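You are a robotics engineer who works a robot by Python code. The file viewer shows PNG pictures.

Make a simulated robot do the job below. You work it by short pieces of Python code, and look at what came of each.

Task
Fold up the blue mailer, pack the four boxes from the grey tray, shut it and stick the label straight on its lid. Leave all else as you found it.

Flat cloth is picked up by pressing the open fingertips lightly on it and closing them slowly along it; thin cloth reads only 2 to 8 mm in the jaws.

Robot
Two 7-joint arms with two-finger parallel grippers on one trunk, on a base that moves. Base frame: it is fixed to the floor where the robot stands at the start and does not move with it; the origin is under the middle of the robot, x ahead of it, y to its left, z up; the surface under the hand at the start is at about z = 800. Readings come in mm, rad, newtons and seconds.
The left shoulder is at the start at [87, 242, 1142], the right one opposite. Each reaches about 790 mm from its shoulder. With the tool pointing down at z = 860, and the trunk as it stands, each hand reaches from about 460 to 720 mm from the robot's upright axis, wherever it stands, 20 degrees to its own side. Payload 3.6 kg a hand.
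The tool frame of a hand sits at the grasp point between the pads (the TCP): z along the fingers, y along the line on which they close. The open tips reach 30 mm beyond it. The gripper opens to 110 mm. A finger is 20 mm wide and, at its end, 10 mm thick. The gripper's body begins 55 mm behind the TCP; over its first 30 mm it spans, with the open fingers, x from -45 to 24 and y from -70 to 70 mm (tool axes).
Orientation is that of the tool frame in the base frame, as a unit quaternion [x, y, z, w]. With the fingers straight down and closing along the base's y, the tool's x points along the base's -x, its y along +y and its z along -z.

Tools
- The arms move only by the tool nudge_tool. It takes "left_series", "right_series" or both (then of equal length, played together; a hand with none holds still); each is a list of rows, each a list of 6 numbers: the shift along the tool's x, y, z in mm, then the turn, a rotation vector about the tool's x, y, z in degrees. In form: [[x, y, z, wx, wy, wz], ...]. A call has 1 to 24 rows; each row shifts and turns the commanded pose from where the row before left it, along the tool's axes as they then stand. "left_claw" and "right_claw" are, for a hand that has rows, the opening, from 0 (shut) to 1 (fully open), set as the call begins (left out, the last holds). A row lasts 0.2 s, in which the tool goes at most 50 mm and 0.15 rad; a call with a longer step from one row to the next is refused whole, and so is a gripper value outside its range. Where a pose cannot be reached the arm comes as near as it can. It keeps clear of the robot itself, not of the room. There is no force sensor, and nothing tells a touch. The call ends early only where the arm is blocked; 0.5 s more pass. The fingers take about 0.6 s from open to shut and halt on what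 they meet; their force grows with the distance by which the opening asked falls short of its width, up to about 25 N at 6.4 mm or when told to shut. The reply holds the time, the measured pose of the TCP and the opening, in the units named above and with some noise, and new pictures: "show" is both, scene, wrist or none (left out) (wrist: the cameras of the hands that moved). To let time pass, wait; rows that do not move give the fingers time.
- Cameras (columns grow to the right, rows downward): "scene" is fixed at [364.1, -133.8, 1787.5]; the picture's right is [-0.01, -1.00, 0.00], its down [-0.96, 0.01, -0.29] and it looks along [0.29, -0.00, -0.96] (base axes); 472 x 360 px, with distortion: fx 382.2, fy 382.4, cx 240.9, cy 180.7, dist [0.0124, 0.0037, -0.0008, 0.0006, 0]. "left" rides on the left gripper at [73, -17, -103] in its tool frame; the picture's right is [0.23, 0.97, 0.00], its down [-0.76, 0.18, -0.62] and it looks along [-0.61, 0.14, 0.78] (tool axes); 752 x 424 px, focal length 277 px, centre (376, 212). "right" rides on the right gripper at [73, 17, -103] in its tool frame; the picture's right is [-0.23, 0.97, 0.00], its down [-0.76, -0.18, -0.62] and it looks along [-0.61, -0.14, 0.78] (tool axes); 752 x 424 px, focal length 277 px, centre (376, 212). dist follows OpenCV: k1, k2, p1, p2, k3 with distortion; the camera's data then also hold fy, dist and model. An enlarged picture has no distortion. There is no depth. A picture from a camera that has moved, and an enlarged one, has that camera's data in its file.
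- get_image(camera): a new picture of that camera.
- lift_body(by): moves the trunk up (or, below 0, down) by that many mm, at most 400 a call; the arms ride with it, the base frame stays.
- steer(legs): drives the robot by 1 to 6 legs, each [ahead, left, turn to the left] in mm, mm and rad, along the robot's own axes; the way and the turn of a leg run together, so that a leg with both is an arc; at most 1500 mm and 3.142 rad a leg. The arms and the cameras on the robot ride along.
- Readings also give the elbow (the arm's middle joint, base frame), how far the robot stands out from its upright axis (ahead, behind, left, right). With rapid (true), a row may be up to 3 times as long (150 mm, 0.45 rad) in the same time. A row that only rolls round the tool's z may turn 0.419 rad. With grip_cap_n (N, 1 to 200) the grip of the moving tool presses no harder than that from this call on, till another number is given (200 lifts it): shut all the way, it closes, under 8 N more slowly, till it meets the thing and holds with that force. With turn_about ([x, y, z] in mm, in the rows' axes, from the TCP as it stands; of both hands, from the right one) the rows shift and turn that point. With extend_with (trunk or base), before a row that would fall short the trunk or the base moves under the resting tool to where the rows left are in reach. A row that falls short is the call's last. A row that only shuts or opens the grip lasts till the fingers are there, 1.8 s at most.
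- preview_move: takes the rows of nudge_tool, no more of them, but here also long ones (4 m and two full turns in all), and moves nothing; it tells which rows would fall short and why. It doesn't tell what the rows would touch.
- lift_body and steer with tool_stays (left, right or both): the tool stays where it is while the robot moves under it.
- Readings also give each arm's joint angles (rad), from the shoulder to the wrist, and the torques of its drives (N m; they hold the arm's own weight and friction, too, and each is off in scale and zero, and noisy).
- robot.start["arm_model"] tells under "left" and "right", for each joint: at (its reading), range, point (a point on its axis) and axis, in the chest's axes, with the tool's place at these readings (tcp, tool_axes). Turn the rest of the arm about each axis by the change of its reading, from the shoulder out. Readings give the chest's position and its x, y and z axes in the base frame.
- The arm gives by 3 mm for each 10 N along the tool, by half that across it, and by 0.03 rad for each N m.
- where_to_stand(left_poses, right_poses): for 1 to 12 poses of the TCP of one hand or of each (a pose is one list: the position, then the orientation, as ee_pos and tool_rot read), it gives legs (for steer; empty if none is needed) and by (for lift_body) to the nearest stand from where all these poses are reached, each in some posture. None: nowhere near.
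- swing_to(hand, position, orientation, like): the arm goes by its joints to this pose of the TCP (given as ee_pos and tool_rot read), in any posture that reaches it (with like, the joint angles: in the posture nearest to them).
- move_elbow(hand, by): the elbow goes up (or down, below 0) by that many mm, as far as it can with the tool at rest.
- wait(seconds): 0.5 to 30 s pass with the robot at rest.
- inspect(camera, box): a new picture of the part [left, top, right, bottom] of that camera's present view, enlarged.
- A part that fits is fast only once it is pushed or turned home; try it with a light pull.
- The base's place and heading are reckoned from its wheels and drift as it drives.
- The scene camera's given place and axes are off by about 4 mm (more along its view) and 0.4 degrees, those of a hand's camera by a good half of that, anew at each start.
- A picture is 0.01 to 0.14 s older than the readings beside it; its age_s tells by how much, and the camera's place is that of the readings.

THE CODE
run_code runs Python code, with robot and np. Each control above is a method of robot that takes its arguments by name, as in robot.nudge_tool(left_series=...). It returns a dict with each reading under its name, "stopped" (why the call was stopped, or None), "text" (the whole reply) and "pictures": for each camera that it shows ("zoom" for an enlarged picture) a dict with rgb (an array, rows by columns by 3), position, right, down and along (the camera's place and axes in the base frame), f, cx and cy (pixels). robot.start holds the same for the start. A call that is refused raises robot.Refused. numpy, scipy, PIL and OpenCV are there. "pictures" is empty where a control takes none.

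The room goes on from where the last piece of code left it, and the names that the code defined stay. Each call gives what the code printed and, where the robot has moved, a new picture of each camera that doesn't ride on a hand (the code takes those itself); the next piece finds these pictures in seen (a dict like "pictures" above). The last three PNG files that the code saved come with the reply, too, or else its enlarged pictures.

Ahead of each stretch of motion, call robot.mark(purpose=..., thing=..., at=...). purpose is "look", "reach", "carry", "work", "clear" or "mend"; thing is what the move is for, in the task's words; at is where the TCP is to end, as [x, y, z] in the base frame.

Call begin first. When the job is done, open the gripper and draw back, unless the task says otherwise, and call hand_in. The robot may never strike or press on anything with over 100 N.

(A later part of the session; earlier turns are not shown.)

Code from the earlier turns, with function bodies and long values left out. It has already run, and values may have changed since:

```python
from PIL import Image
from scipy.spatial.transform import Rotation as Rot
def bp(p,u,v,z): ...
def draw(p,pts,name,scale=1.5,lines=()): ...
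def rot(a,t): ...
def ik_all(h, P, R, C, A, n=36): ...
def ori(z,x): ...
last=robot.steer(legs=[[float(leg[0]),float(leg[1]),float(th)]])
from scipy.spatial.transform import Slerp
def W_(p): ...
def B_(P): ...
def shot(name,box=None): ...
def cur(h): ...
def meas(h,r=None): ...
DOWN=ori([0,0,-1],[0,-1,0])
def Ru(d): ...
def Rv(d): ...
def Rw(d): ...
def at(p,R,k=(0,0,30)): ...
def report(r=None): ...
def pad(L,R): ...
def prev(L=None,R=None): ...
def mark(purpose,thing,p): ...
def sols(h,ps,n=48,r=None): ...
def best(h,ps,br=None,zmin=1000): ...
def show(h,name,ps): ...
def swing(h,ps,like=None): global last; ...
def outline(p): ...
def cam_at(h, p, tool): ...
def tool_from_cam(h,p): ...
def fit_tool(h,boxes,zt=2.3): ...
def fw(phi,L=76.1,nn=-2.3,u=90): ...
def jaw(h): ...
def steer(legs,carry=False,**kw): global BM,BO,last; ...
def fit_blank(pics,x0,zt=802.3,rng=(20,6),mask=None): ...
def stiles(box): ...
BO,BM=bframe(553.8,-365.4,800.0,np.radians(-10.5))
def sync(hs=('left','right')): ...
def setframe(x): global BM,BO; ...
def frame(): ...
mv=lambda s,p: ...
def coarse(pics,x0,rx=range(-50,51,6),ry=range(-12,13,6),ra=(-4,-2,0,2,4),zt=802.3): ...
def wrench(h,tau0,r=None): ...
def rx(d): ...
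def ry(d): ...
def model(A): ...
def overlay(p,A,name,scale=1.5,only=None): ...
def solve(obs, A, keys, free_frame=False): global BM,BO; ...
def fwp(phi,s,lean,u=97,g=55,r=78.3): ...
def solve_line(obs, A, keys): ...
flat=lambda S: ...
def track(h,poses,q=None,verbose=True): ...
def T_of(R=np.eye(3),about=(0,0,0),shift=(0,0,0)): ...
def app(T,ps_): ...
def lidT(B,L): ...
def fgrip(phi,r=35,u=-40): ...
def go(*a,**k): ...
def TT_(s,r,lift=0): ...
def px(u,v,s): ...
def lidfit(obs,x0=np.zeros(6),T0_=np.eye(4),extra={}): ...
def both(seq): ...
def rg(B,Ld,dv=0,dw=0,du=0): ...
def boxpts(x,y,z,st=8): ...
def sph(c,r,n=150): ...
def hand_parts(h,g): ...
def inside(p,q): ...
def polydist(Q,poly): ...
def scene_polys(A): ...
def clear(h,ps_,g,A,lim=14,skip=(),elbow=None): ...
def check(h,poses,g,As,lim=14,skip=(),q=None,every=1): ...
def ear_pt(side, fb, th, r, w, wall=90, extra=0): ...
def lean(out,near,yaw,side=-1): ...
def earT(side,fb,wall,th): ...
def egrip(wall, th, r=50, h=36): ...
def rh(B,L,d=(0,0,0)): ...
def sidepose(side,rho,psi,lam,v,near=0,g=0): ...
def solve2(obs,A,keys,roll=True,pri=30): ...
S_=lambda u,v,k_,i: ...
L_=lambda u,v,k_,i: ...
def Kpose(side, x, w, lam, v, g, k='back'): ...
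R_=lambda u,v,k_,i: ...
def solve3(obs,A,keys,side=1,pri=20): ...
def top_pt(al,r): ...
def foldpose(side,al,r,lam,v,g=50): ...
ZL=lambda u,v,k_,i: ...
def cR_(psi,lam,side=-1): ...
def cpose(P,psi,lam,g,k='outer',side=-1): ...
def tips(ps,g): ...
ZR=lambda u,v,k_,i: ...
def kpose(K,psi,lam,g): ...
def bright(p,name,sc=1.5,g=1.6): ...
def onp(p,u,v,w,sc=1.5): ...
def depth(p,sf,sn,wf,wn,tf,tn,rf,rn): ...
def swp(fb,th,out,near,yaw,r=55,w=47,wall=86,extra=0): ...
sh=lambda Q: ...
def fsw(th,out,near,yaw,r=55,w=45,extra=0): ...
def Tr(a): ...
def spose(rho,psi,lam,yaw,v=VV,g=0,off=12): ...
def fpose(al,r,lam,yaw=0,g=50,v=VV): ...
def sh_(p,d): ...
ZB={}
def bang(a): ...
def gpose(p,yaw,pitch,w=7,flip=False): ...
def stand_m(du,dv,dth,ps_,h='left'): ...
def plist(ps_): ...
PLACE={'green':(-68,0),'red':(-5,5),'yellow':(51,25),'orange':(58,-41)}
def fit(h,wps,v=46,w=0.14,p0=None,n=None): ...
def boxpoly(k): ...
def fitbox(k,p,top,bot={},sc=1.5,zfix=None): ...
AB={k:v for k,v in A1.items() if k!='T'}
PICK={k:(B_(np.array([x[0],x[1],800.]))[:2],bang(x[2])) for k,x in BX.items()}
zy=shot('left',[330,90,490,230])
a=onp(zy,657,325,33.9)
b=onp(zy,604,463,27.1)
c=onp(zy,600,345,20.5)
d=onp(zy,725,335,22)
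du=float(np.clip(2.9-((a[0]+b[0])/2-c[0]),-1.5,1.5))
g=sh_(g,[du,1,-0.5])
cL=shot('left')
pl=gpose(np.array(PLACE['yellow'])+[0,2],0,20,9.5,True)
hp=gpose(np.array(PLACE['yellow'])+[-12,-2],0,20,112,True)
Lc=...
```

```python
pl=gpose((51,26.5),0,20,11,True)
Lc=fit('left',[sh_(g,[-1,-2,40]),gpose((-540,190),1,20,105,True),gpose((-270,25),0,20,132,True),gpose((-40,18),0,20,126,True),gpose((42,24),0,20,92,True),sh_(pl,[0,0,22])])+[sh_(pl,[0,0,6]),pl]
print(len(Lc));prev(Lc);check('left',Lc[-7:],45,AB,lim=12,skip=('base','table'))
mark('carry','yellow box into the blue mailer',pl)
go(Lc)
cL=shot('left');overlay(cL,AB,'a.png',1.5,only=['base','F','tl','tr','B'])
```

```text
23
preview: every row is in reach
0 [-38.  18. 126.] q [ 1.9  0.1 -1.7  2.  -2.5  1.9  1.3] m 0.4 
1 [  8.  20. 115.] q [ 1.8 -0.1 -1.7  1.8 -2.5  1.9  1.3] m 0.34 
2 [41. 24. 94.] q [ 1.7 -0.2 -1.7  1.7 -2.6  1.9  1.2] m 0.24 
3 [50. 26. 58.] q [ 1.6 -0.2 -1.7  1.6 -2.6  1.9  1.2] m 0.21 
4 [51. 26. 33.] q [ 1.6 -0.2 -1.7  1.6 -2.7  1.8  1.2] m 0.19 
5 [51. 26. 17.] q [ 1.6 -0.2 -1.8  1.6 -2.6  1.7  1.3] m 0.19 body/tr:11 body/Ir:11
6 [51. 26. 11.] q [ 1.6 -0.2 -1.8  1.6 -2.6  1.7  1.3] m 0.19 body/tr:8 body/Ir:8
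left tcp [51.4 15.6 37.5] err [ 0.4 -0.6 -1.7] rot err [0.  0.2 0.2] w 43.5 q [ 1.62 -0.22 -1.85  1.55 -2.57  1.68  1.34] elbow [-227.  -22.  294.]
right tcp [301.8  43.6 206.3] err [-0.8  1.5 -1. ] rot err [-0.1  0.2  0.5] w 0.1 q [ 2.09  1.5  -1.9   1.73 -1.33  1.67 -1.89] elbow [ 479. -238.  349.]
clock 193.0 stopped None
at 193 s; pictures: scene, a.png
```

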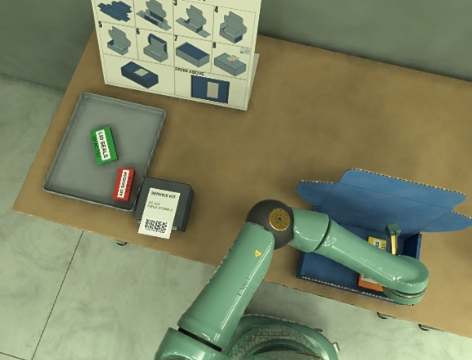

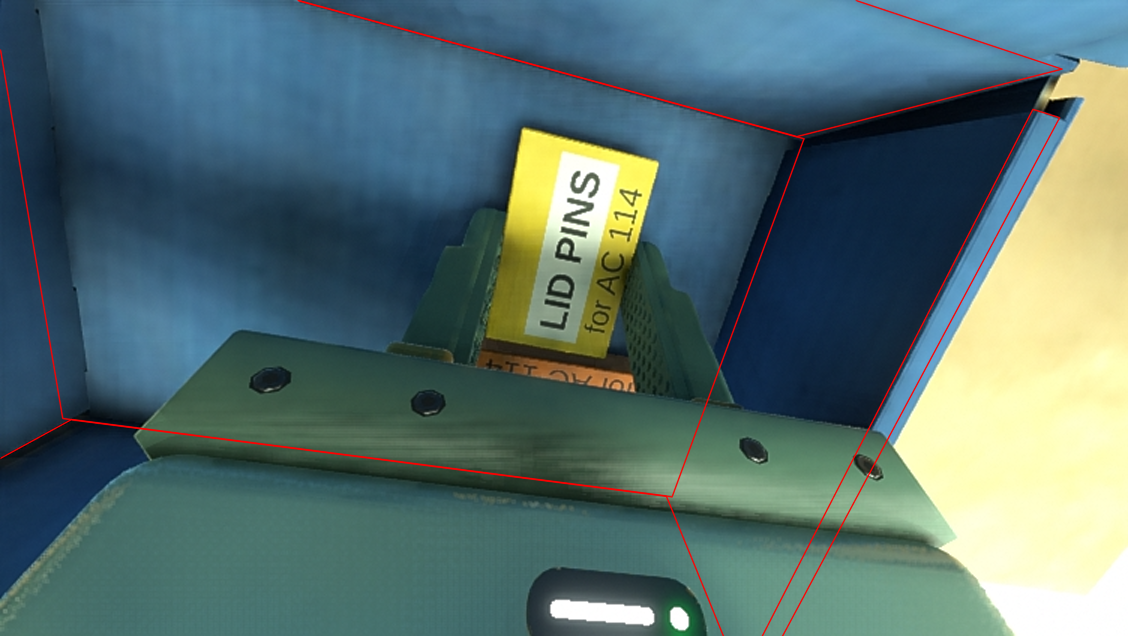

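```python
k='red';g=gpose(PICK[k][0]+[0,1.5],PICK[k][1],10,8.5,True)
Lr=[pl]+fit('left',[sh_(pl,[0,-2,55]),gpose((20,16),0,19,112,True),gpose((-280,5),2,15,130,True),gpose((-540,38),6,11,118,True),sh_(g,[2,0,55]),sh_(g,[0,0,18])],p0=pl)+[sh_(g,[0,0,5]),g]
print(len(Lr));prev(Lr);check('left',Lr,53,AB,lim=14,skip=('base','table'),every=2)
mark('reach','red box in the grey tray',g)
go(Lr,lc=53/110)
cL=shot('left');draw(cL,[],'a.png',1.5,[boxpoly(k) for k in ('green','red')])
```

```text
23
preview: every row is in reach
0 [51. 26. 11.] q [ 1.6 -0.2 -1.8  1.6 -2.6  1.7  1.3] m 0.19 body/tr:8 body/Ir:8 cam/L:13
2 [50. 24. 74.] q [ 1.7 -0.2 -1.7  1.6 -2.6  1.9  1.2] m 0.21 
4 [ -7.  14. 117.] q [ 1.8 -0.  -1.6  1.9 -2.5  1.9  1.2] m 0.36 
6 [-87.   9. 125.] q [ 1.8  0.3 -1.6  2.1 -2.5  2.   1.2] m 0.35 
8 [-179.    7.  129.] q [ 1.7  0.6 -1.6  2.3 -2.5  2.   1.1] m 0.2 
10 [-270.    5.  130.] q [ 1.7  0.9 -1.5  2.4 -2.5  2.   0.8] m 0.1 
12 [-356.   10.  129.] q [ 1.6  1.2 -1.4  2.4 -2.4  1.8  0.6] m 0.14 
14 [-442.   23.  126.] q [ 1.6  1.4 -1.4  2.2 -2.3  1.8  0.3] m 0.29 
16 [-524.   36.  120.] q [ 1.5  1.5 -1.3  2.  -2.2  1.7  0.1] m 0.52 
18 [-603.   44.   84.] q [ 1.2  1.5 -1.1  1.7 -2.1  1.6 -0.1] m 0.72 
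20 [-617.   45.   27.] q [ 0.9  1.4 -1.   1.6 -2.1  1.4 -0.1] m 0.73 
22 [-617.   45.    8.] q [ 0.9  1.4 -1.   1.6 -2.1  1.4 -0.1] m 0.73 
left tcp [-616.5   36.9   37.9] err [-0.5 -3.2 -0.1] rot err [0.3 0.  0.1] w 53.4 q [ 1.69  1.44 -1.89  1.62 -1.98  1.2  -0.03] elbow [-619. -265.  331.]
right tcp [301.4  43.5 206.5] err [-1.2  1.4 -0.8] rot err [-0.1  0.2  0.5] w 0.1 q [ 2.08  1.5  -1.91  1.73 -1.33  1.66 -1.9 ] elbow [ 477. -239.  353.]
clock 198.1 stopped None
at 198 s; pictures: scene, a.png
```

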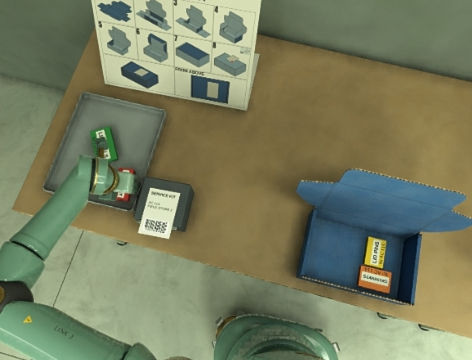

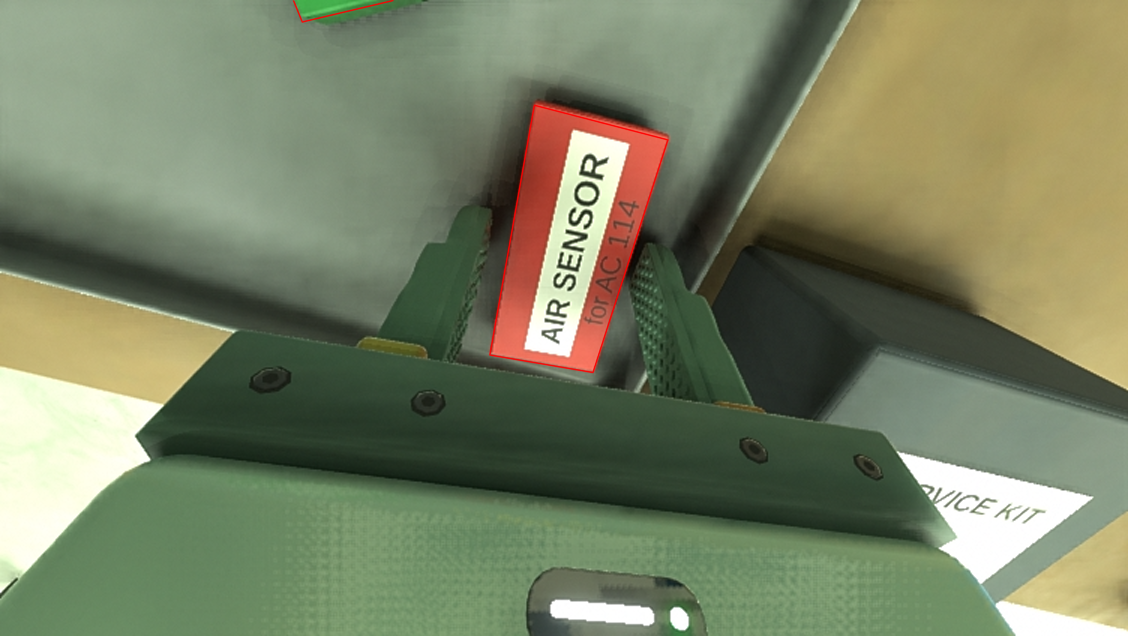

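```python
go([g],lc=0)
assert 35<last['left_gripper_width']<42
pl=gpose((-7,4),0,10,9.3,True)
Lc=fit('left',[sh_(g,[-2,0,45]),gpose((-585,36),6,10,108,True),gpose((-330,2),3,10,130,True),gpose((-90,-2),0,10,124,True),gpose((-14,1),0,10,92,True),sh_(pl,[0,0,24])])+[sh_(pl,[0,0,7]),pl]
print(len(Lc));prev(Lc);check('left',Lc,40,AB,lim=14,skip=('base','table'),every=2)
mark('carry','red box into the blue mailer',pl)
go(Lc)
cL=shot('left');overlay(cL,AB,'a.png',1.5,only=['base','F','tl','tr','B'])
```

```text
left tcp [-615.4   38.1   38.9] err [ 0.5 -2.   0.9] rot err [0.2 0.  0.1] w 38.4 q [ 1.69  1.44 -1.88  1.62 -1.99  1.2  -0.03] elbow [-620. -262.  332.]
right tcp [301.4  43.6 206.4] err [-1.2  1.5 -0.9] rot err [-0.1  0.2  0.5] w 0.1 q [ 2.08  1.5  -1.91  1.73 -1.33  1.66 -1.9 ] elbow [ 477. -239.  353.]
clock 199.1 stopped None
20
preview: every row is in reach
0 [-618.   45.   31.] q [ 2.   1.4 -2.1  1.6 -2.   1.3 -0.1] m 0.44 
2 [-585.   36.  108.] q [ 2.3  1.5 -2.2  1.8 -2.1  1.6 -0.1] m 0.4 
4 [-511.   22.  121.] q [ 2.2  1.5 -2.1  2.1 -2.2  1.6  0.1] m 0.45 
6 [-417.    9.  128.] q [ 2.2  1.3 -2.   2.3 -2.2  1.6  0.5] m 0.24 
8 [-323.    2.  130.] q [ 2.1  1.1 -1.9  2.4 -2.2  1.6  0.8] m 0.15 
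10 [-234.   -0.  129.] q [ 2.   0.7 -1.9  2.3 -2.1  1.6  1.1] m 0.18 
12 [-145.   -2.  127.] q [ 2.   0.4 -1.8  2.2 -2.1  1.6  1.3] m 0.32 
14 [-55.  -1. 117.] q [ 2.   0.1 -1.8  2.  -2.1  1.6  1.4] m 0.52 
16 [-8.  3. 60.] q [ 1.9 -0.  -1.9  1.8 -2.1  1.5  1.4] m 0.35 cam/L:13
18 [-7.  4. 16.] q [ 1.8 -0.1 -1.9  1.7 -2.2  1.5  1.4] m 0.34 cam/L:7
19 [-7.  4.  9.] q [ 1.7 -0.1 -1.9  1.7 -2.3  1.5  1.4] m 0.33 cam/L:7
left tcp [-5.8 -0.8 38.8] err [ 1.2  0.4 -0. ] rot err [0.4 0.1 0.4] w 38.4 q [ 1.61 -0.03 -1.82  1.73 -2.44  1.67  1.3 ] elbow [-288.  -14.  292.]
right tcp [301.8  43.6 206.2] err [-0.8  1.5 -1.1] rot err [-0.1  0.2  0.5] w 0.1 q [ 2.08  1.5  -1.91  1.73 -1.33  1.66 -1.9 ] elbow [ 477. -239.  353.]
clock 203.6 stopped None
at 204 s; pictures: scene, a.png
```

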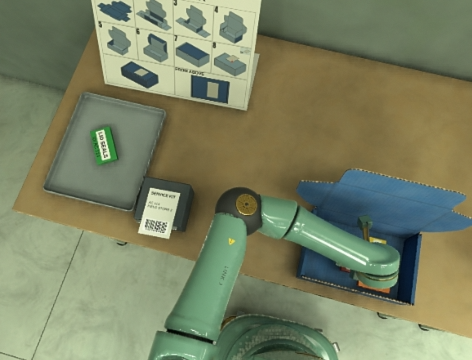

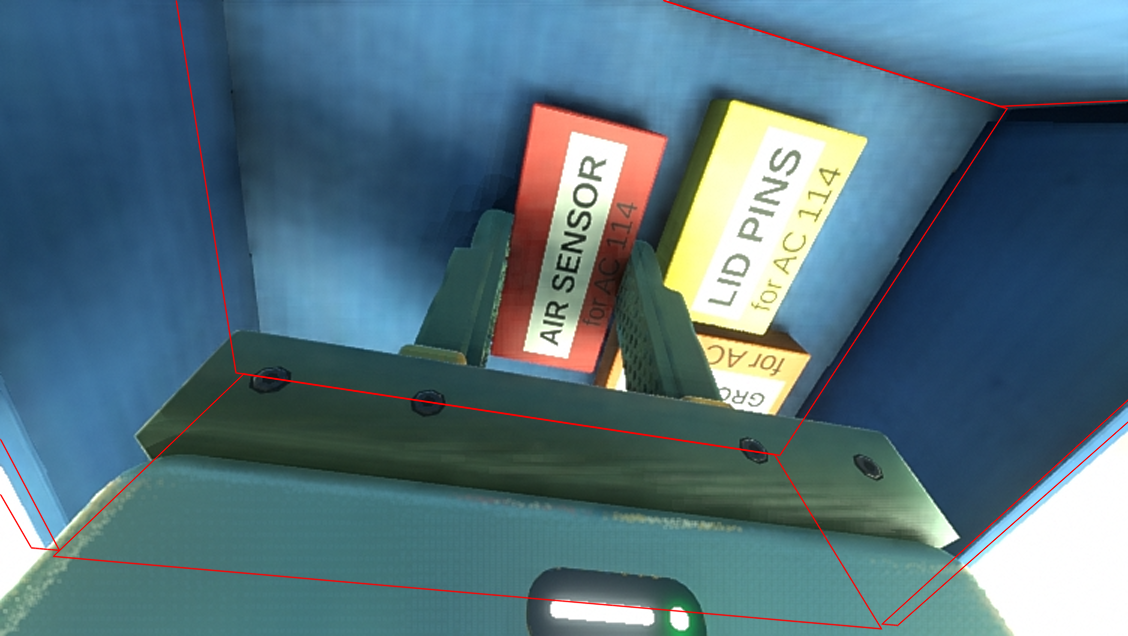

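```python
k='green';g=gpose(PICK[k][0]+[0,2],PICK[k][1],10,7.3,True)
Lr=[pl]+fit('left',[sh_(pl,[0,-1,55]),gpose((-35,0),2,10,112,True),gpose((-290,0),12,10,130,True),gpose((-570,85),25,10,115,True),sh_(g,[5,-3,55])],p0=pl)
print(len(Lr));prev(Lr+[g]);check('left',Lr,47,AB,lim=14,skip=('base','table'),every=3)
mark('reach','green box in the grey tray',g)
go(Lr,lc=46.5/110,quiet=True)
cL=shot('left');draw(cL,[],'b.png',1.5,[boxpoly('green')])
go(fit('left',[sh_(g,[0,0,20]),g],v=20),lc=72/110)
cL=shot('left');draw(cL,[],'a.png',1.5,[boxpoly('green')])
s=shot('scene',[285,205,435,315]);overlay(s,AB,'c.png',2.4,only=['base'])
```

```text
21
preview: every row is in reach
0 [-7.  4.  9.] q [ 1.6 -0.  -1.8  1.7 -2.4  1.7  1.3] m 0.38 cam/L:7
3 [-32.   0. 111.] q [ 1.8  0.1 -1.7  1.9 -2.3  1.8  1.3] m 0.47 
6 [-147.   -0.  126.] q [ 1.8  0.4 -1.6  2.2 -2.4  1.9  1.2] m 0.32 
9 [-287.   -0.  130.] q [ 1.7  0.9 -1.5  2.4 -2.4  2.   0.9] m 0.15 
12 [-411.   24.  127.] q [ 1.8  1.3 -1.6  2.2 -2.3  1.8  0.6] m 0.29 
15 [-533.   71.  119.] q [ 1.6  1.4 -1.4  1.8 -2.3  1.8  0.3] m 0.58 
18 [-648.  114.   91.] q [ 1.4  1.2 -1.2  1.3 -2.3  1.7 -0. ] m 0.56 
20 [-703.  136.   62.] q [ 1.4  1.1 -1.2  0.9 -2.3  1.6 -0.2] m 0.57 
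left tcp [-704.4  131.6   37.6] err [ 0.6 -2.7  0.8] rot err [0.3 0.1 0.2] w 72.2 q [ 1.57  1.04 -1.75  0.78 -1.8   1.29 -0.11] elbow [-576. -151.  305.]
right tcp [301.4  43.6 206.4] err [-1.2  1.5 -0.9] rot err [-0.1  0.2  0.5] w 0.1 q [ 2.08  1.5  -1.91  1.73 -1.33  1.67 -1.89] elbow [ 475. -241.  349.]
clock 209.4 stopped None
at 209 s; pictures: scene, b.png, a.png, c.png
```

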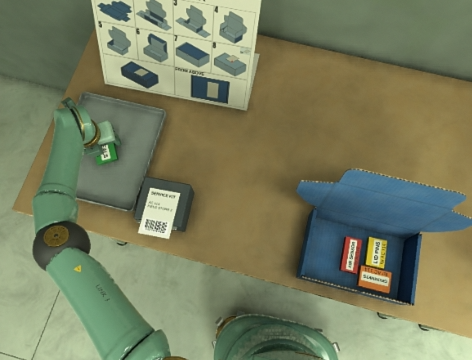

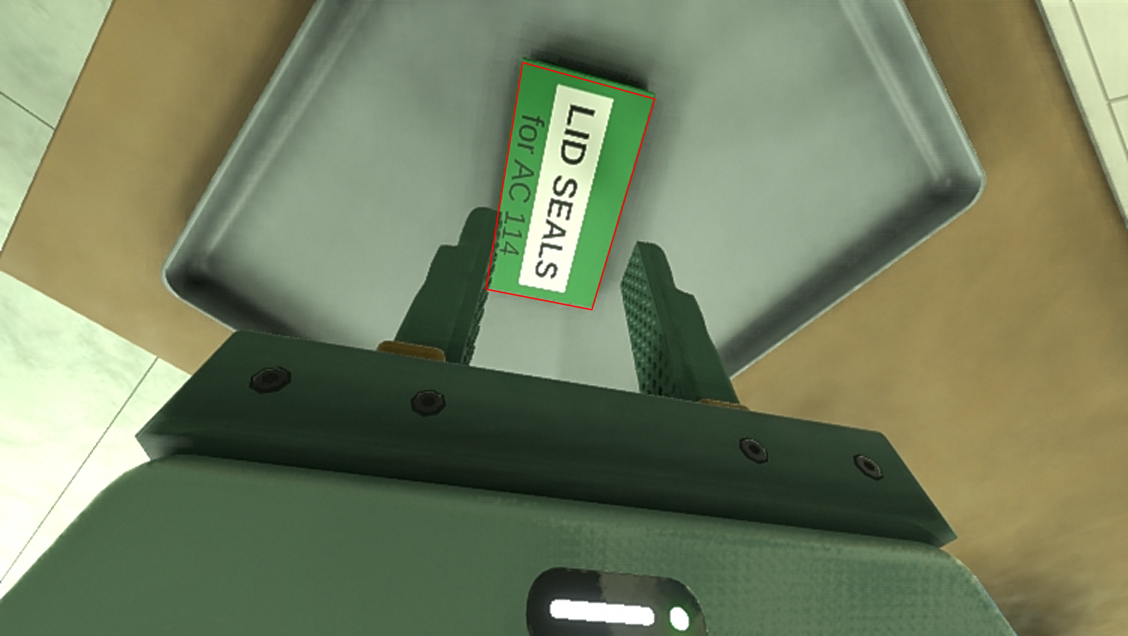

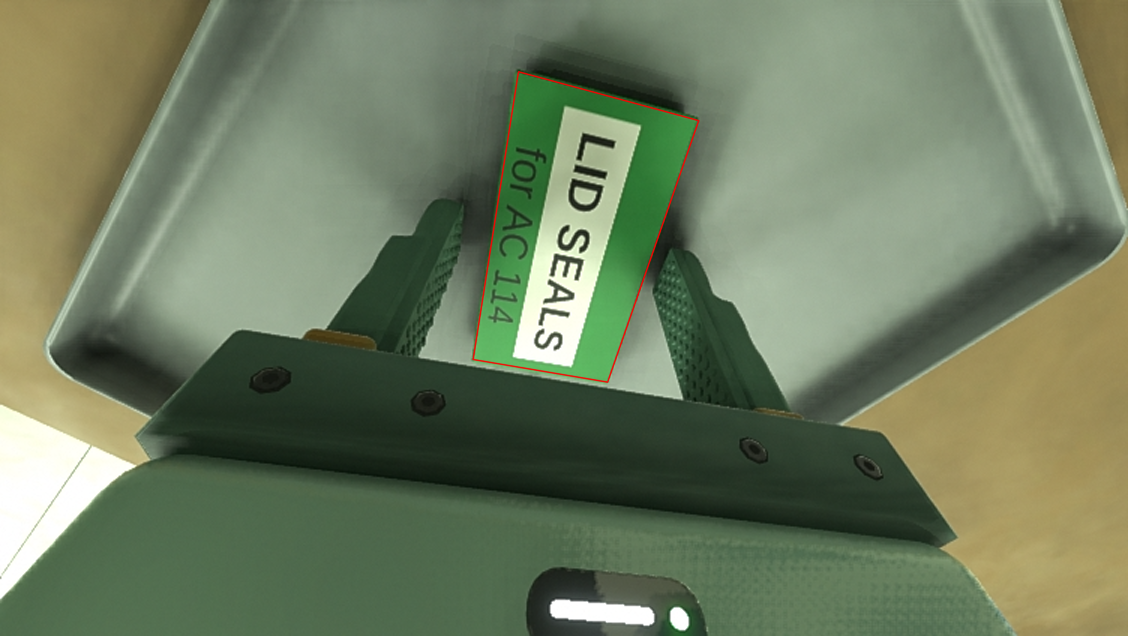

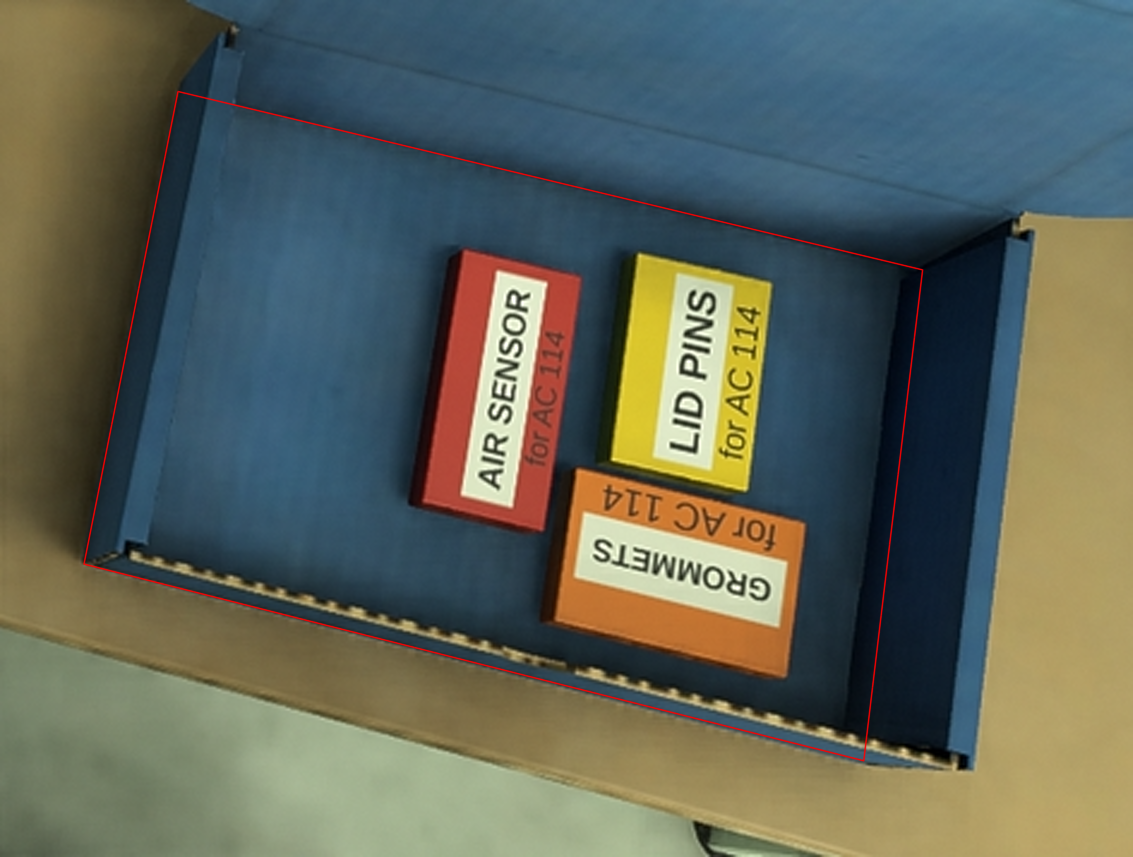

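```python
go([g],lc=0)
assert 50<last['left_gripper_width']<57
pl=gpose((-69.5,1),0,10,9.6,True)
Lc=fit('left',[sh_(g,[2,-1,45]),gpose((-620,100),27,10,108,True),gpose((-360,10),12,10,130,True),gpose((-140,-3),1,10,124,True),gpose((-73,-1),0,10,94,True),sh_(pl,[0,0,24])])+[sh_(pl,[0,0,7]),pl]
print(len(Lc));prev(Lc);check('left',Lc[-8:],55,AB,lim=14,skip=('base','table'))
```

```text
left tcp [-704.2  131.7   37.8] err [ 0.8 -2.7  1. ] rot err [ 0.4 -0.   0.3] w 53.2 q [ 1.57  1.04 -1.74  0.78 -1.8   1.29 -0.11] elbow [-576. -151.  305.]
right tcp [301.5  43.5 206.3] err [-1.1  1.4 -1. ] rot err [-0.1  0.2  0.5] w 0.1 q [ 2.08  1.5  -1.91  1.73 -1.33  1.67 -1.89] elbow [ 475. -241.  349.]
clock 210.4 stopped None
21
preview: every row is in reach
0 [-200.   -2.  127.] q [ 1.9  0.6 -1.7  2.3 -2.3  1.8  1.1] m 0.22 
1 [-157.   -3.  125.] q [ 1.9  0.5 -1.7  2.2 -2.2  1.8  1.2] m 0.29 
2 [-112.   -3.  118.] q [ 1.9  0.3 -1.7  2.1 -2.2  1.7  1.2] m 0.38 
3 [-74.  -1.  97.] q [ 1.9  0.2 -1.8  2.  -2.2  1.7  1.3] m 0.49 
4 [-70.   0.  60.] q [ 1.8  0.2 -1.8  2.  -2.3  1.7  1.3] m 0.52 f-/tl:9 f-/Il:9
5 [-69.   1.  34.] q [ 1.7  0.2 -1.8  2.  -2.4  1.7  1.3] m 0.46 f-/fel:13 f-/bel:13 f-/tl:9 f-/Il:9 cam/L:12
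6 [-70.   1.  17.] q [ 1.7  0.2 -1.8  1.9 -2.4  1.7  1.3] m 0.42 f-/fel:13 f-/bel:13 f-/tl:9 f-/Il:9 cam/L:10
7 [-70.   1.  10.] q [ 1.6  0.2 -1.8  1.9 -2.5  1.6  1.3] m 0.41 f-/fel:13 f-/bel:13 f-/tl:9 f-/Il:9 body/fel:13 body/Sl:9 body/tl:8 body/Il:8 cam/L:10
at 210 s; pictures: scene
```

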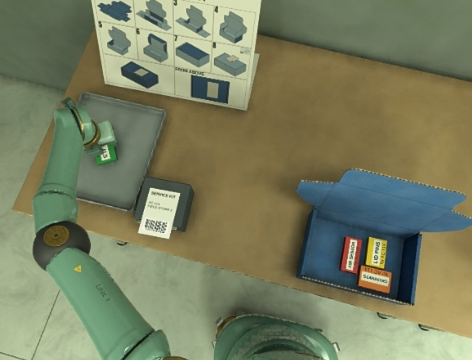

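```python
mark('carry','green box into the blue mailer',pl)
go(Lc)
cL=shot('left');overlay(cL,AB,'a.png',1.5,only=['base','F','tl','tr','B'])
```

```text
left tcp [-69.   -5.5  37.5] err [ 0.5 -1.3 -1.6] rot err [ 0.4 -0.   0.2] w 53.2 q [ 1.64  0.16 -1.85  1.93 -2.47  1.65  1.32] elbow [-347.  -11.  298.]
right tcp [301.8  43.6 206.3] err [-0.8  1.5 -1. ] rot err [-0.1  0.2  0.5] w 0.1 q [ 2.09  1.5  -1.91  1.73 -1.33  1.67 -1.89] elbow [ 475. -241.  349.]
clock 215.0 stopped None
at 215 s; pictures: scene, a.png
```

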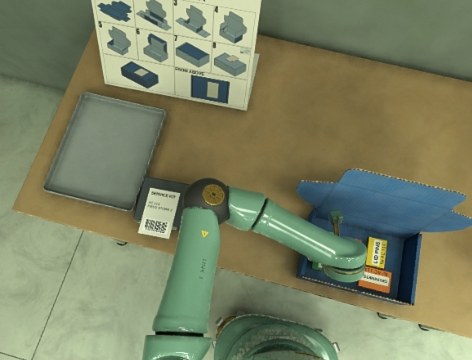

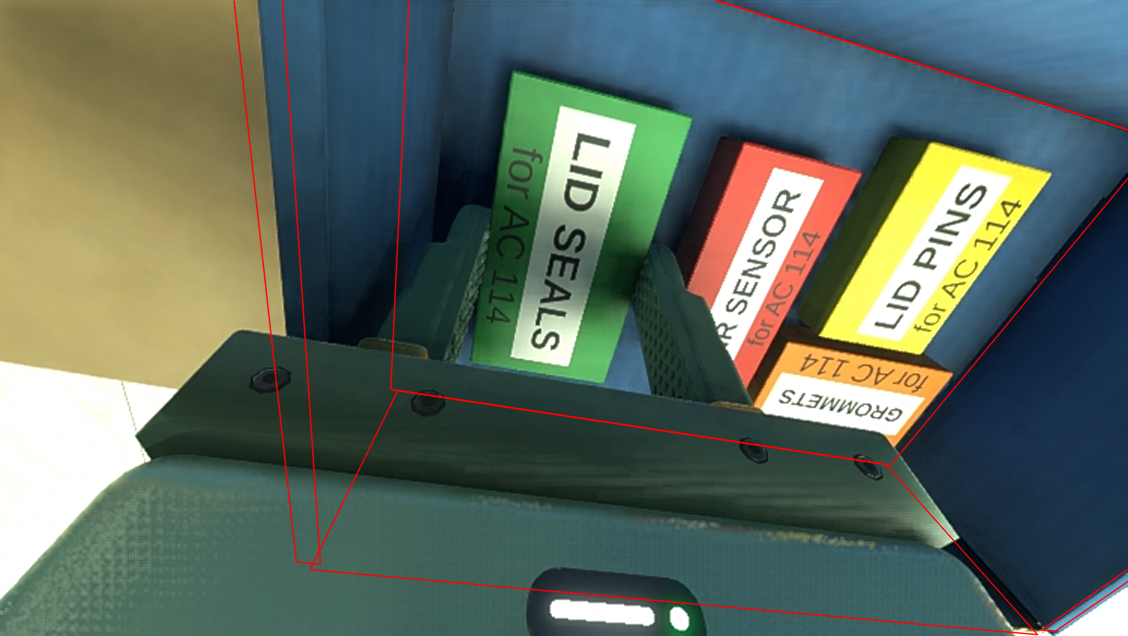

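```python
def LT(B,L): return T_of(Ru(B),(0,81.7,1.5))@T_of(Ru(L),(0,159.5,1.5))
FA=np.radians(42)
def flap(side,phi,B,L,back=0,s0=90,d0=49):
    e=np.array([side*np.sin(FA),np.cos(FA),0]);x=np.array([-side*np.cos(FA),np.sin(FA),0])
    p=at(np.array([side*(118+d0),159.5+s0,1.5])+back*e,ori(-e,x))
    return app(LT(B,L)@T_of(Rv(-side*phi),(side*118,0,1.5)),p)
def tuckpt(th,K,r,hv=85,hw=79.3):
    t=np.radians(th);C=np.array([hv-161*np.cos(t),hw+161*np.sin(t)]);k=np.radians(th-K)
    return C+r*np.array([-np.cos(k),np.sin(k)])+1.5*np.array([np.sin(k),np.cos(k)])
def vpose(u,P,pitch,g,which='front'):
    R=Ru(pitch)@Rw(-90)@DOWN;sy=np.sign(R[1,1])*(-1 if which=='front' else 1)
    return at([u,P[0],P[1]],R,(0,sy*g/2,30))
print(vpose(-30,tuckpt(48,90,42),3,62))
def lab(p,pitch): return at(p,Ru(90-pitch)@Rw(90)@DOWN)
key={'C1':lambda s_:flap(s_,0,86,-2),'C1b':lambda s_:flap(s_,0,86,-2,50),'tw45':lambda s_:flap(s_,45,86,-2),'tw':lambda s_:flap(s_,95,86,-2),'low':lambda s_:flap(s_,95,88,44),'lowb':lambda s_:flap(s_,95,88,44,45)}
ch=np.array(last['chest position']);ax=np.array(last['chest axes']).T;rb_=np.array(last['robot x, y, heading']);print(B_(np.array([rb_[0],rb_[1],800])),B_(ch))
def sm(du,dv,ps_,h,q7=None,dz=0):
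    c=ch+BM@np.array([du,dv,dz])
    S=[t for t in ik_all(h,W_(ps_[0]),BM@ps_[1],c,ax,48) if t[0][5]>0 and t[2][2]>930 and t[0][1]<1.6 and t[0][0]>0.3 and t[0][2]<0]
    if not S: return '--'
    t=max(S,key=lambda t:t[1]);return f'{t[1]:.2f}({t[0][6]:.1f})'
for du,dv in [(40,-110),(40,-140),(40,-170),(70,-140)]:
    print(du,dv)
    for h,s_ in (('left',-1),('right',1)): print('  ',h,{k:sm(du,dv,f(s_),h) for k,f in key.items()})
    print('   V',sm(du,dv,vpose(-30,tuckpt(48,0,50),3,62),'right'),sm(du,dv,vpose(-30,tuckpt(20,106,43),35,52),'right'),'label',[sm(du,dv,at(p,ori([0,1,-t_],[sx,0,0])),'left') for p,t_ in (([-495,-50,65],0),([0,-47,100],0.2)) for sx in (1,-1)])
for k,f in key.items(): p=f(1);print(k,(p[0]+30*p[1][:,2]).round(),p[1][:,2].round(2),'wrist',(p[0]-190*p[1][:,2]).round())
```

```text
(array([-30.    , -25.5584, 203.5388]), array([[-1.    , -0.    ,  0.    ],
       [-0.    ,  0.9986,  0.0523],
       [-0.    ,  0.0523, -0.9986]]))
[ -69.3193 -396.6313    0.    ] [ -69.2214 -329.7642  346.    ]
40 -110
   left {'C1': '0.96(-1.6)', 'C1b': '0.98(-1.7)', 'tw45': '0.65(-0.1)', 'tw': '0.49(1.4)', 'low': '0.34(0.8)', 'lowb': '0.24(0.6)'}
   right {'C1': '1.12(-1.7)', 'C1b': '1.04(-1.8)', 'tw45': '0.58(-0.1)', 'tw': '0.40(1.3)', 'low': '0.19(1.0)', 'lowb': '0.09(0.7)'}
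   V 0.65(-0.8) 0.38(0.3) label ['0.22(0.7)', '0.22(-2.4)', '0.38(-1.0)', '0.38(2.2)']
40 -140
   left {'C1': '0.78(-1.8)', 'C1b': '0.68(-1.9)', 'tw45': '0.79(-0.2)', 'tw': '0.49(1.2)', 'low': '0.42(0.9)', 'lowb': '0.30(0.8)'}
   right {'C1': '0.88(-1.8)', 'C1b': '0.77(-2.0)', 'tw45': '0.71(-0.2)', 'tw': '0.45(1.2)', 'low': '0.27(1.2)', 'lowb': '0.15(0.9)'}
   V 0.62(-0.9) 0.39(0.2) label ['0.64(0.8)', '0.63(-2.4)', '0.52(-0.9)', '0.52(2.3)']
40 -170
   left {'C1': '--', 'C1b': '--', 'tw45': '0.94(-0.2)', 'tw': '0.53(1.2)', 'low': '0.50(1.0)', 'lowb': '0.37(0.9)'}
   right {'C1': '0.51(-2.1)', 'C1b': '--', 'tw45': '0.85(-0.3)', 'tw': '0.50(1.2)', 'low': '0.35(1.3)', 'lowb': '0.22(1.1)'}
   V 0.57(-1.1) 0.42(0.1) label ['0.70(0.8)', '0.65(-2.4)', '0.52(-0.8)', '0.52(2.4)']
70 -140
   left {'C1': '0.74(-1.9)', 'C1b': '0.62(-2.0)', 'tw45': '0.79(-0.2)', 'tw': '0.52(1.2)', 'low': '0.36(1.0)', 'lowb': '0.24(0.8)'}
   right {'C1': '0.93(-1.7)', 'C1b': '0.83(-1.8)', 'tw45': '0.70(-0.1)', 'tw': '0.46(1.3)', 'low': '0.31(1.2)', 'lowb': '0.20(0.8)'}
   V 0.52(-1.0) 0.41(0.2) label ['0.72(0.9)', '0.72(-2.2)', '0.49(-0.8)', '0.49(2.3)']
C1 [167.  97. 169.] [-0.67 -0.08 -0.74] wrist [314. 114. 331.]
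C1b [200. 100. 206.] [-0.67 -0.08 -0.74] wrist [348. 118. 368.]
tw45 [153.  62. 172.] [-0.47  0.39 -0.79] wrist [257. -24. 346.]
tw [114.  48. 174.] [ 0.06  0.59 -0.81] wrist [101. -81. 352.]
low [114. -12. 113.] [ 0.06  0.99 -0.11] wrist [ 101. -230.  137.]
lowb [111. -57. 118.] [ 0.06  0.99 -0.11] wrist [  98. -275.  142.]
at 215 s; pictures: none, as the robot has not moved
```

```python
RLf=flap(-1,0,86,-2)[1];pl=cur('left')
def slerpR(A,B,t): return Slerp([0,1],Rot.from_matrix([A,B]))(t).as_matrix()
Lp=[pl]+fit('left',[sh_(pl,[1,-1,55]),at([-80,-8,125],slerpR(pl[1],RLf,0.12)),at([-200,-5,165],slerpR(pl[1],RLf,0.55)),at([-300,70,200],RLf)],p0=pl)
print(len(Lp));prev(Lp);check('left',Lp,61,AB,lim=25,skip=('base','table'))
```

```text
15
preview: every row is in reach
0 [-70.   1.  10.] q [ 1.6  0.2 -1.8  1.9 -2.5  1.6  1.3] m 0.41 f-/fel:10 f-/bel:10 f-/Sl:13 f-/tl:6 f-/Il:6 body/fel:13 body/Sl:9 body/tl:8 body/Il:8 cam/L:10 cam/dl:19
1 [-69.   1.  33.] q [ 1.7  0.2 -1.8  2.  -2.4  1.7  1.3] m 0.46 f-/fel:10 f-/bel:10 f-/Sl:13 f-/tl:7 f-/Il:7 cam/L:12 cam/dl:22
2 [-69.  -1.  78.] q [ 1.8  0.2 -1.8  2.  -2.3  1.7  1.3] m 0.49 f-/fel:18 f-/bel:20 f-/Sl:19 f-/tl:13 f-/Il:13 cam/L:19 cam/K:21
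3 [-78.  -8. 122.] q [ 1.9  0.3 -1.7  2.1 -2.3  1.7  1.2] m 0.38 
4 [-94.  -8. 136.] q [ 1.9  0.4 -1.6  2.2 -2.3  1.6  1. ] m 0.3 
5 [-116.   -7.  145.] q [ 1.9  0.5 -1.6  2.3 -2.2  1.6  0.9] m 0.22 
6 [-143.   -6.  152.] q [ 1.8  0.7 -1.6  2.4 -2.2  1.5  0.7] m 0.15 
7 [-171.   -6.  157.] q [ 1.8  0.9 -1.6  2.4 -2.1  1.4  0.5] m 0.12 
8 [-196.   -5.  164.] q [ 1.7  1.  -1.5  2.4 -2.   1.4  0.2] m 0.12 
9 [-216.   -2.  171.] q [ 1.7  1.1 -1.4  2.4 -1.9  1.3 -0.1] m 0.15 
10 [-236.    7.  178.] q [ 1.7  1.2 -1.5  2.3 -1.7  1.3 -0.4] m 0.23 
11 [-256.   21.  184.] q [ 1.8  1.2 -1.5  2.2 -1.5  1.3 -0.7] m 0.35 
12 [-274.   39.  191.] q [ 1.9  1.2 -1.6  2.  -1.4  1.3 -1. ] m 0.49 
13 [-292.   59.  197.] q [ 1.9  1.1 -1.7  1.9 -1.3  1.4 -1.3] m 0.66 
14 [-300.   70.  200.] q [ 1.9  1.1 -1.7  1.8 -1.2  1.5 -1.5] m 0.76
at 215 s; pictures: scene
```

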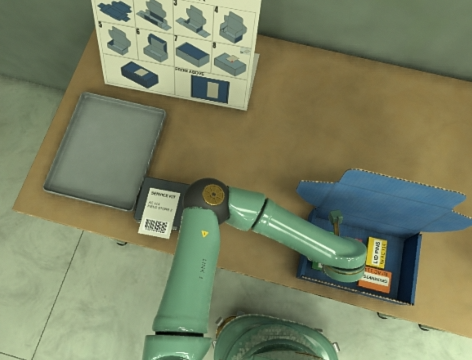

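```python
mark('clear','green box in the blue mailer',Lp[-1])
go(Lp,lc=60.5/110)
d=rot([0,0,1],-last['robot x, y, heading'][2])@BM@np.array([50.,-140,0]);print(d)
mark('reach','dust flaps of the blue mailer',flap(-1,0,86,-2))
steer([[float(d[0]),float(d[1]),0]])
Lp=fit('left',[sh_(flap(-1,0,86,-2,95),[-8,-25,0]),flap(-1,0,86,-2,60)],v=42);Rp=fit('right',[sh_(flap(1,0,86,-2,100),[12,-30,0]),flap(1,0,86,-2,60)],v=42)
prev(Lp,Rp);check('left',Lp,36,AB,lim=25);check('right',Rp,36,AB,lim=25)
s=shot('scene',[270,165,472,320]);overlay(s,AB,'a.png',2.4,only=['base','L','dl','dr','K'])
```

```text
left tcp [-319.6   70.5  222.2] err [ 0.5 -1.8  0. ] rot err [ 0.3 -0.4  0.1] w 60.1 q [ 1.76  1.12 -1.52  1.76 -1.33  1.52 -1.45] elbow [-589. -171.  348.]
right tcp [301.4  43.6 206.4] err [-1.2  1.5 -0.9] rot err [-0.1  0.2  0.5] w 0.1 q [ 2.08  1.5  -1.91  1.73 -1.33  1.66 -1.9 ] elbow [ 477. -241.  350.]
clock 218.7 stopped None
[-141.6504  -45.1128    0.    ]
base (91.4, -248.6, -0.207) -> (-53.8, -268.9, -0.201)
left tcp [-270.4  -63.5  221.5] err [-2.   1.8 -0.7] rot err [ 0.3 -0.2  0.2] w 60.1 q [ 1.76  1.12 -1.52  1.77 -1.34  1.52 -1.45] elbow [-539. -307.  346.]
right tcp [350.1 -89.5 205.6] err [-4.3  2.3 -1.7] rot err [-0.3  0.2  0.2] w 0.1 q [ 2.08  1.5  -1.91  1.73 -1.33  1.66 -1.89] elbow [ 525. -373.  353.]
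clock 220.1 stopped None
preview: every row is in reach
0 [-248.  -42.  213.] q [ 1.8  1.  -1.5  1.7 -1.3  1.6 -1.5] m 0.86 
1 [-247.    3.  230.] q [ 1.8  0.9 -1.5  1.4 -1.4  1.7 -1.6] m 1.03 
2 [-244.   41.  237.] q [ 1.9  0.8 -1.5  1.2 -1.4  1.8 -1.7] m 1.02 
3 [-240.   71.  239.] q [ 1.9  0.6 -1.5  1.  -1.4  1.9 -1.8] m 0.93 
4 [-224.   93.  228.] q [ 1.8  0.5 -1.5  0.8 -1.5  1.9 -1.9] m 0.75 
5 [-207.  101.  213.] q [ 1.8  0.5 -1.5  0.7 -1.5  1.9 -1.9] m 0.7 f+/dl:25
0 [329. -72. 199.] q [ 1.9  1.4 -1.7  1.7 -1.4  1.7 -1.9] m 0.84 
1 [317. -35. 220.] q [ 1.9  1.3 -1.6  1.5 -1.4  1.8 -1.9] m 0.92 
2 [302.  -2. 233.] q [ 1.9  1.2 -1.6  1.4 -1.4  1.8 -1.9] m 0.96 
3 [285.  27. 240.] q [ 1.9  1.1 -1.6  1.2 -1.4  1.9 -1.9] m 0.97 
4 [265.  53. 242.] q [ 1.9  0.9 -1.5  1.1 -1.5  1.9 -1.9] m 0.92 
5 [245.  75. 243.] q [ 1.8  0.8 -1.5  1.  -1.5  2.  -1.9] m 0.88 
6 [221.  93. 226.] q [ 1.8  0.7 -1.5  0.9 -1.5  2.  -1.9] m 0.85 
7 [207. 101. 213.] q [ 1.8  0.7 -1.4  0.9 -1.6  1.9 -1.9] m 0.82 f-/dr:25
at 220 s; pictures: scene, a.png
```

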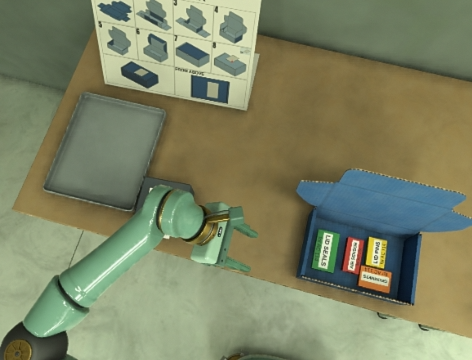

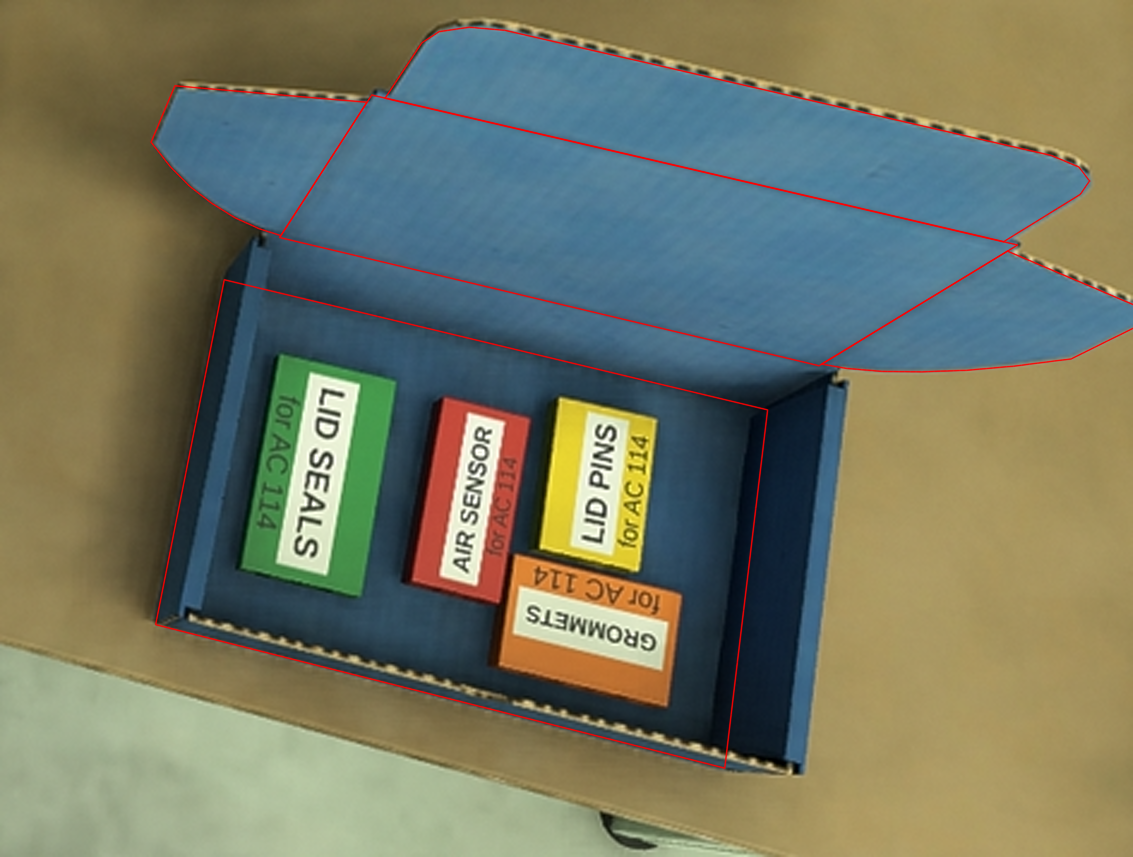

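```python
cL0=shot('left');cR0=shot('right')
sync()
Lp=fit('left',[sh_(flap(-1,0,86,-2,100),[-8,-25,0]),flap(-1,0,86,-2,66)],v=42);Rp=fit('right',[sh_(flap(1,0,86,-2,105),[12,-30,0]),flap(1,0,86,-2,66)],v=42)
go(Lp,Rp,lc=36/110,rc=36/110)
cL=shot('left');cR=shot('right');s=shot('scene',[270,165,472,320])
on=['base','L','dl','dr','K','F','tl','tr','B']
overlay(cL,AB,'a.png',1.5,only=on);overlay(cR,AB,'b.png',1.5,only=on)
Image.fromarray(np.vstack([overlay(cL0,AB,None,1.5,only=on),overlay(cR0,AB,None,1.5,only=on)])).save('c.png')
```

```text
left tcp [-231.6  103.3  239.3] err [-0.4 -0.7 -0.3] rot err [0.  0.  0.2] w 36.1 q [ 1.82  0.47 -1.58  0.72 -1.41  1.88 -1.91] elbow [-393. -173.  364.]
right tcp [232.3 101.7 240.7] err [ 1.  -2.3  1.1] rot err [ 0.2 -0.1 -0.1] w 36.1 q [ 1.93  0.68 -1.84  0.84 -1.2   1.82 -1.95] elbow [ 385. -174.  380.]
clock 222.8 stopped None
at 223 s; pictures: scene, a.png, b.png, c.png
```

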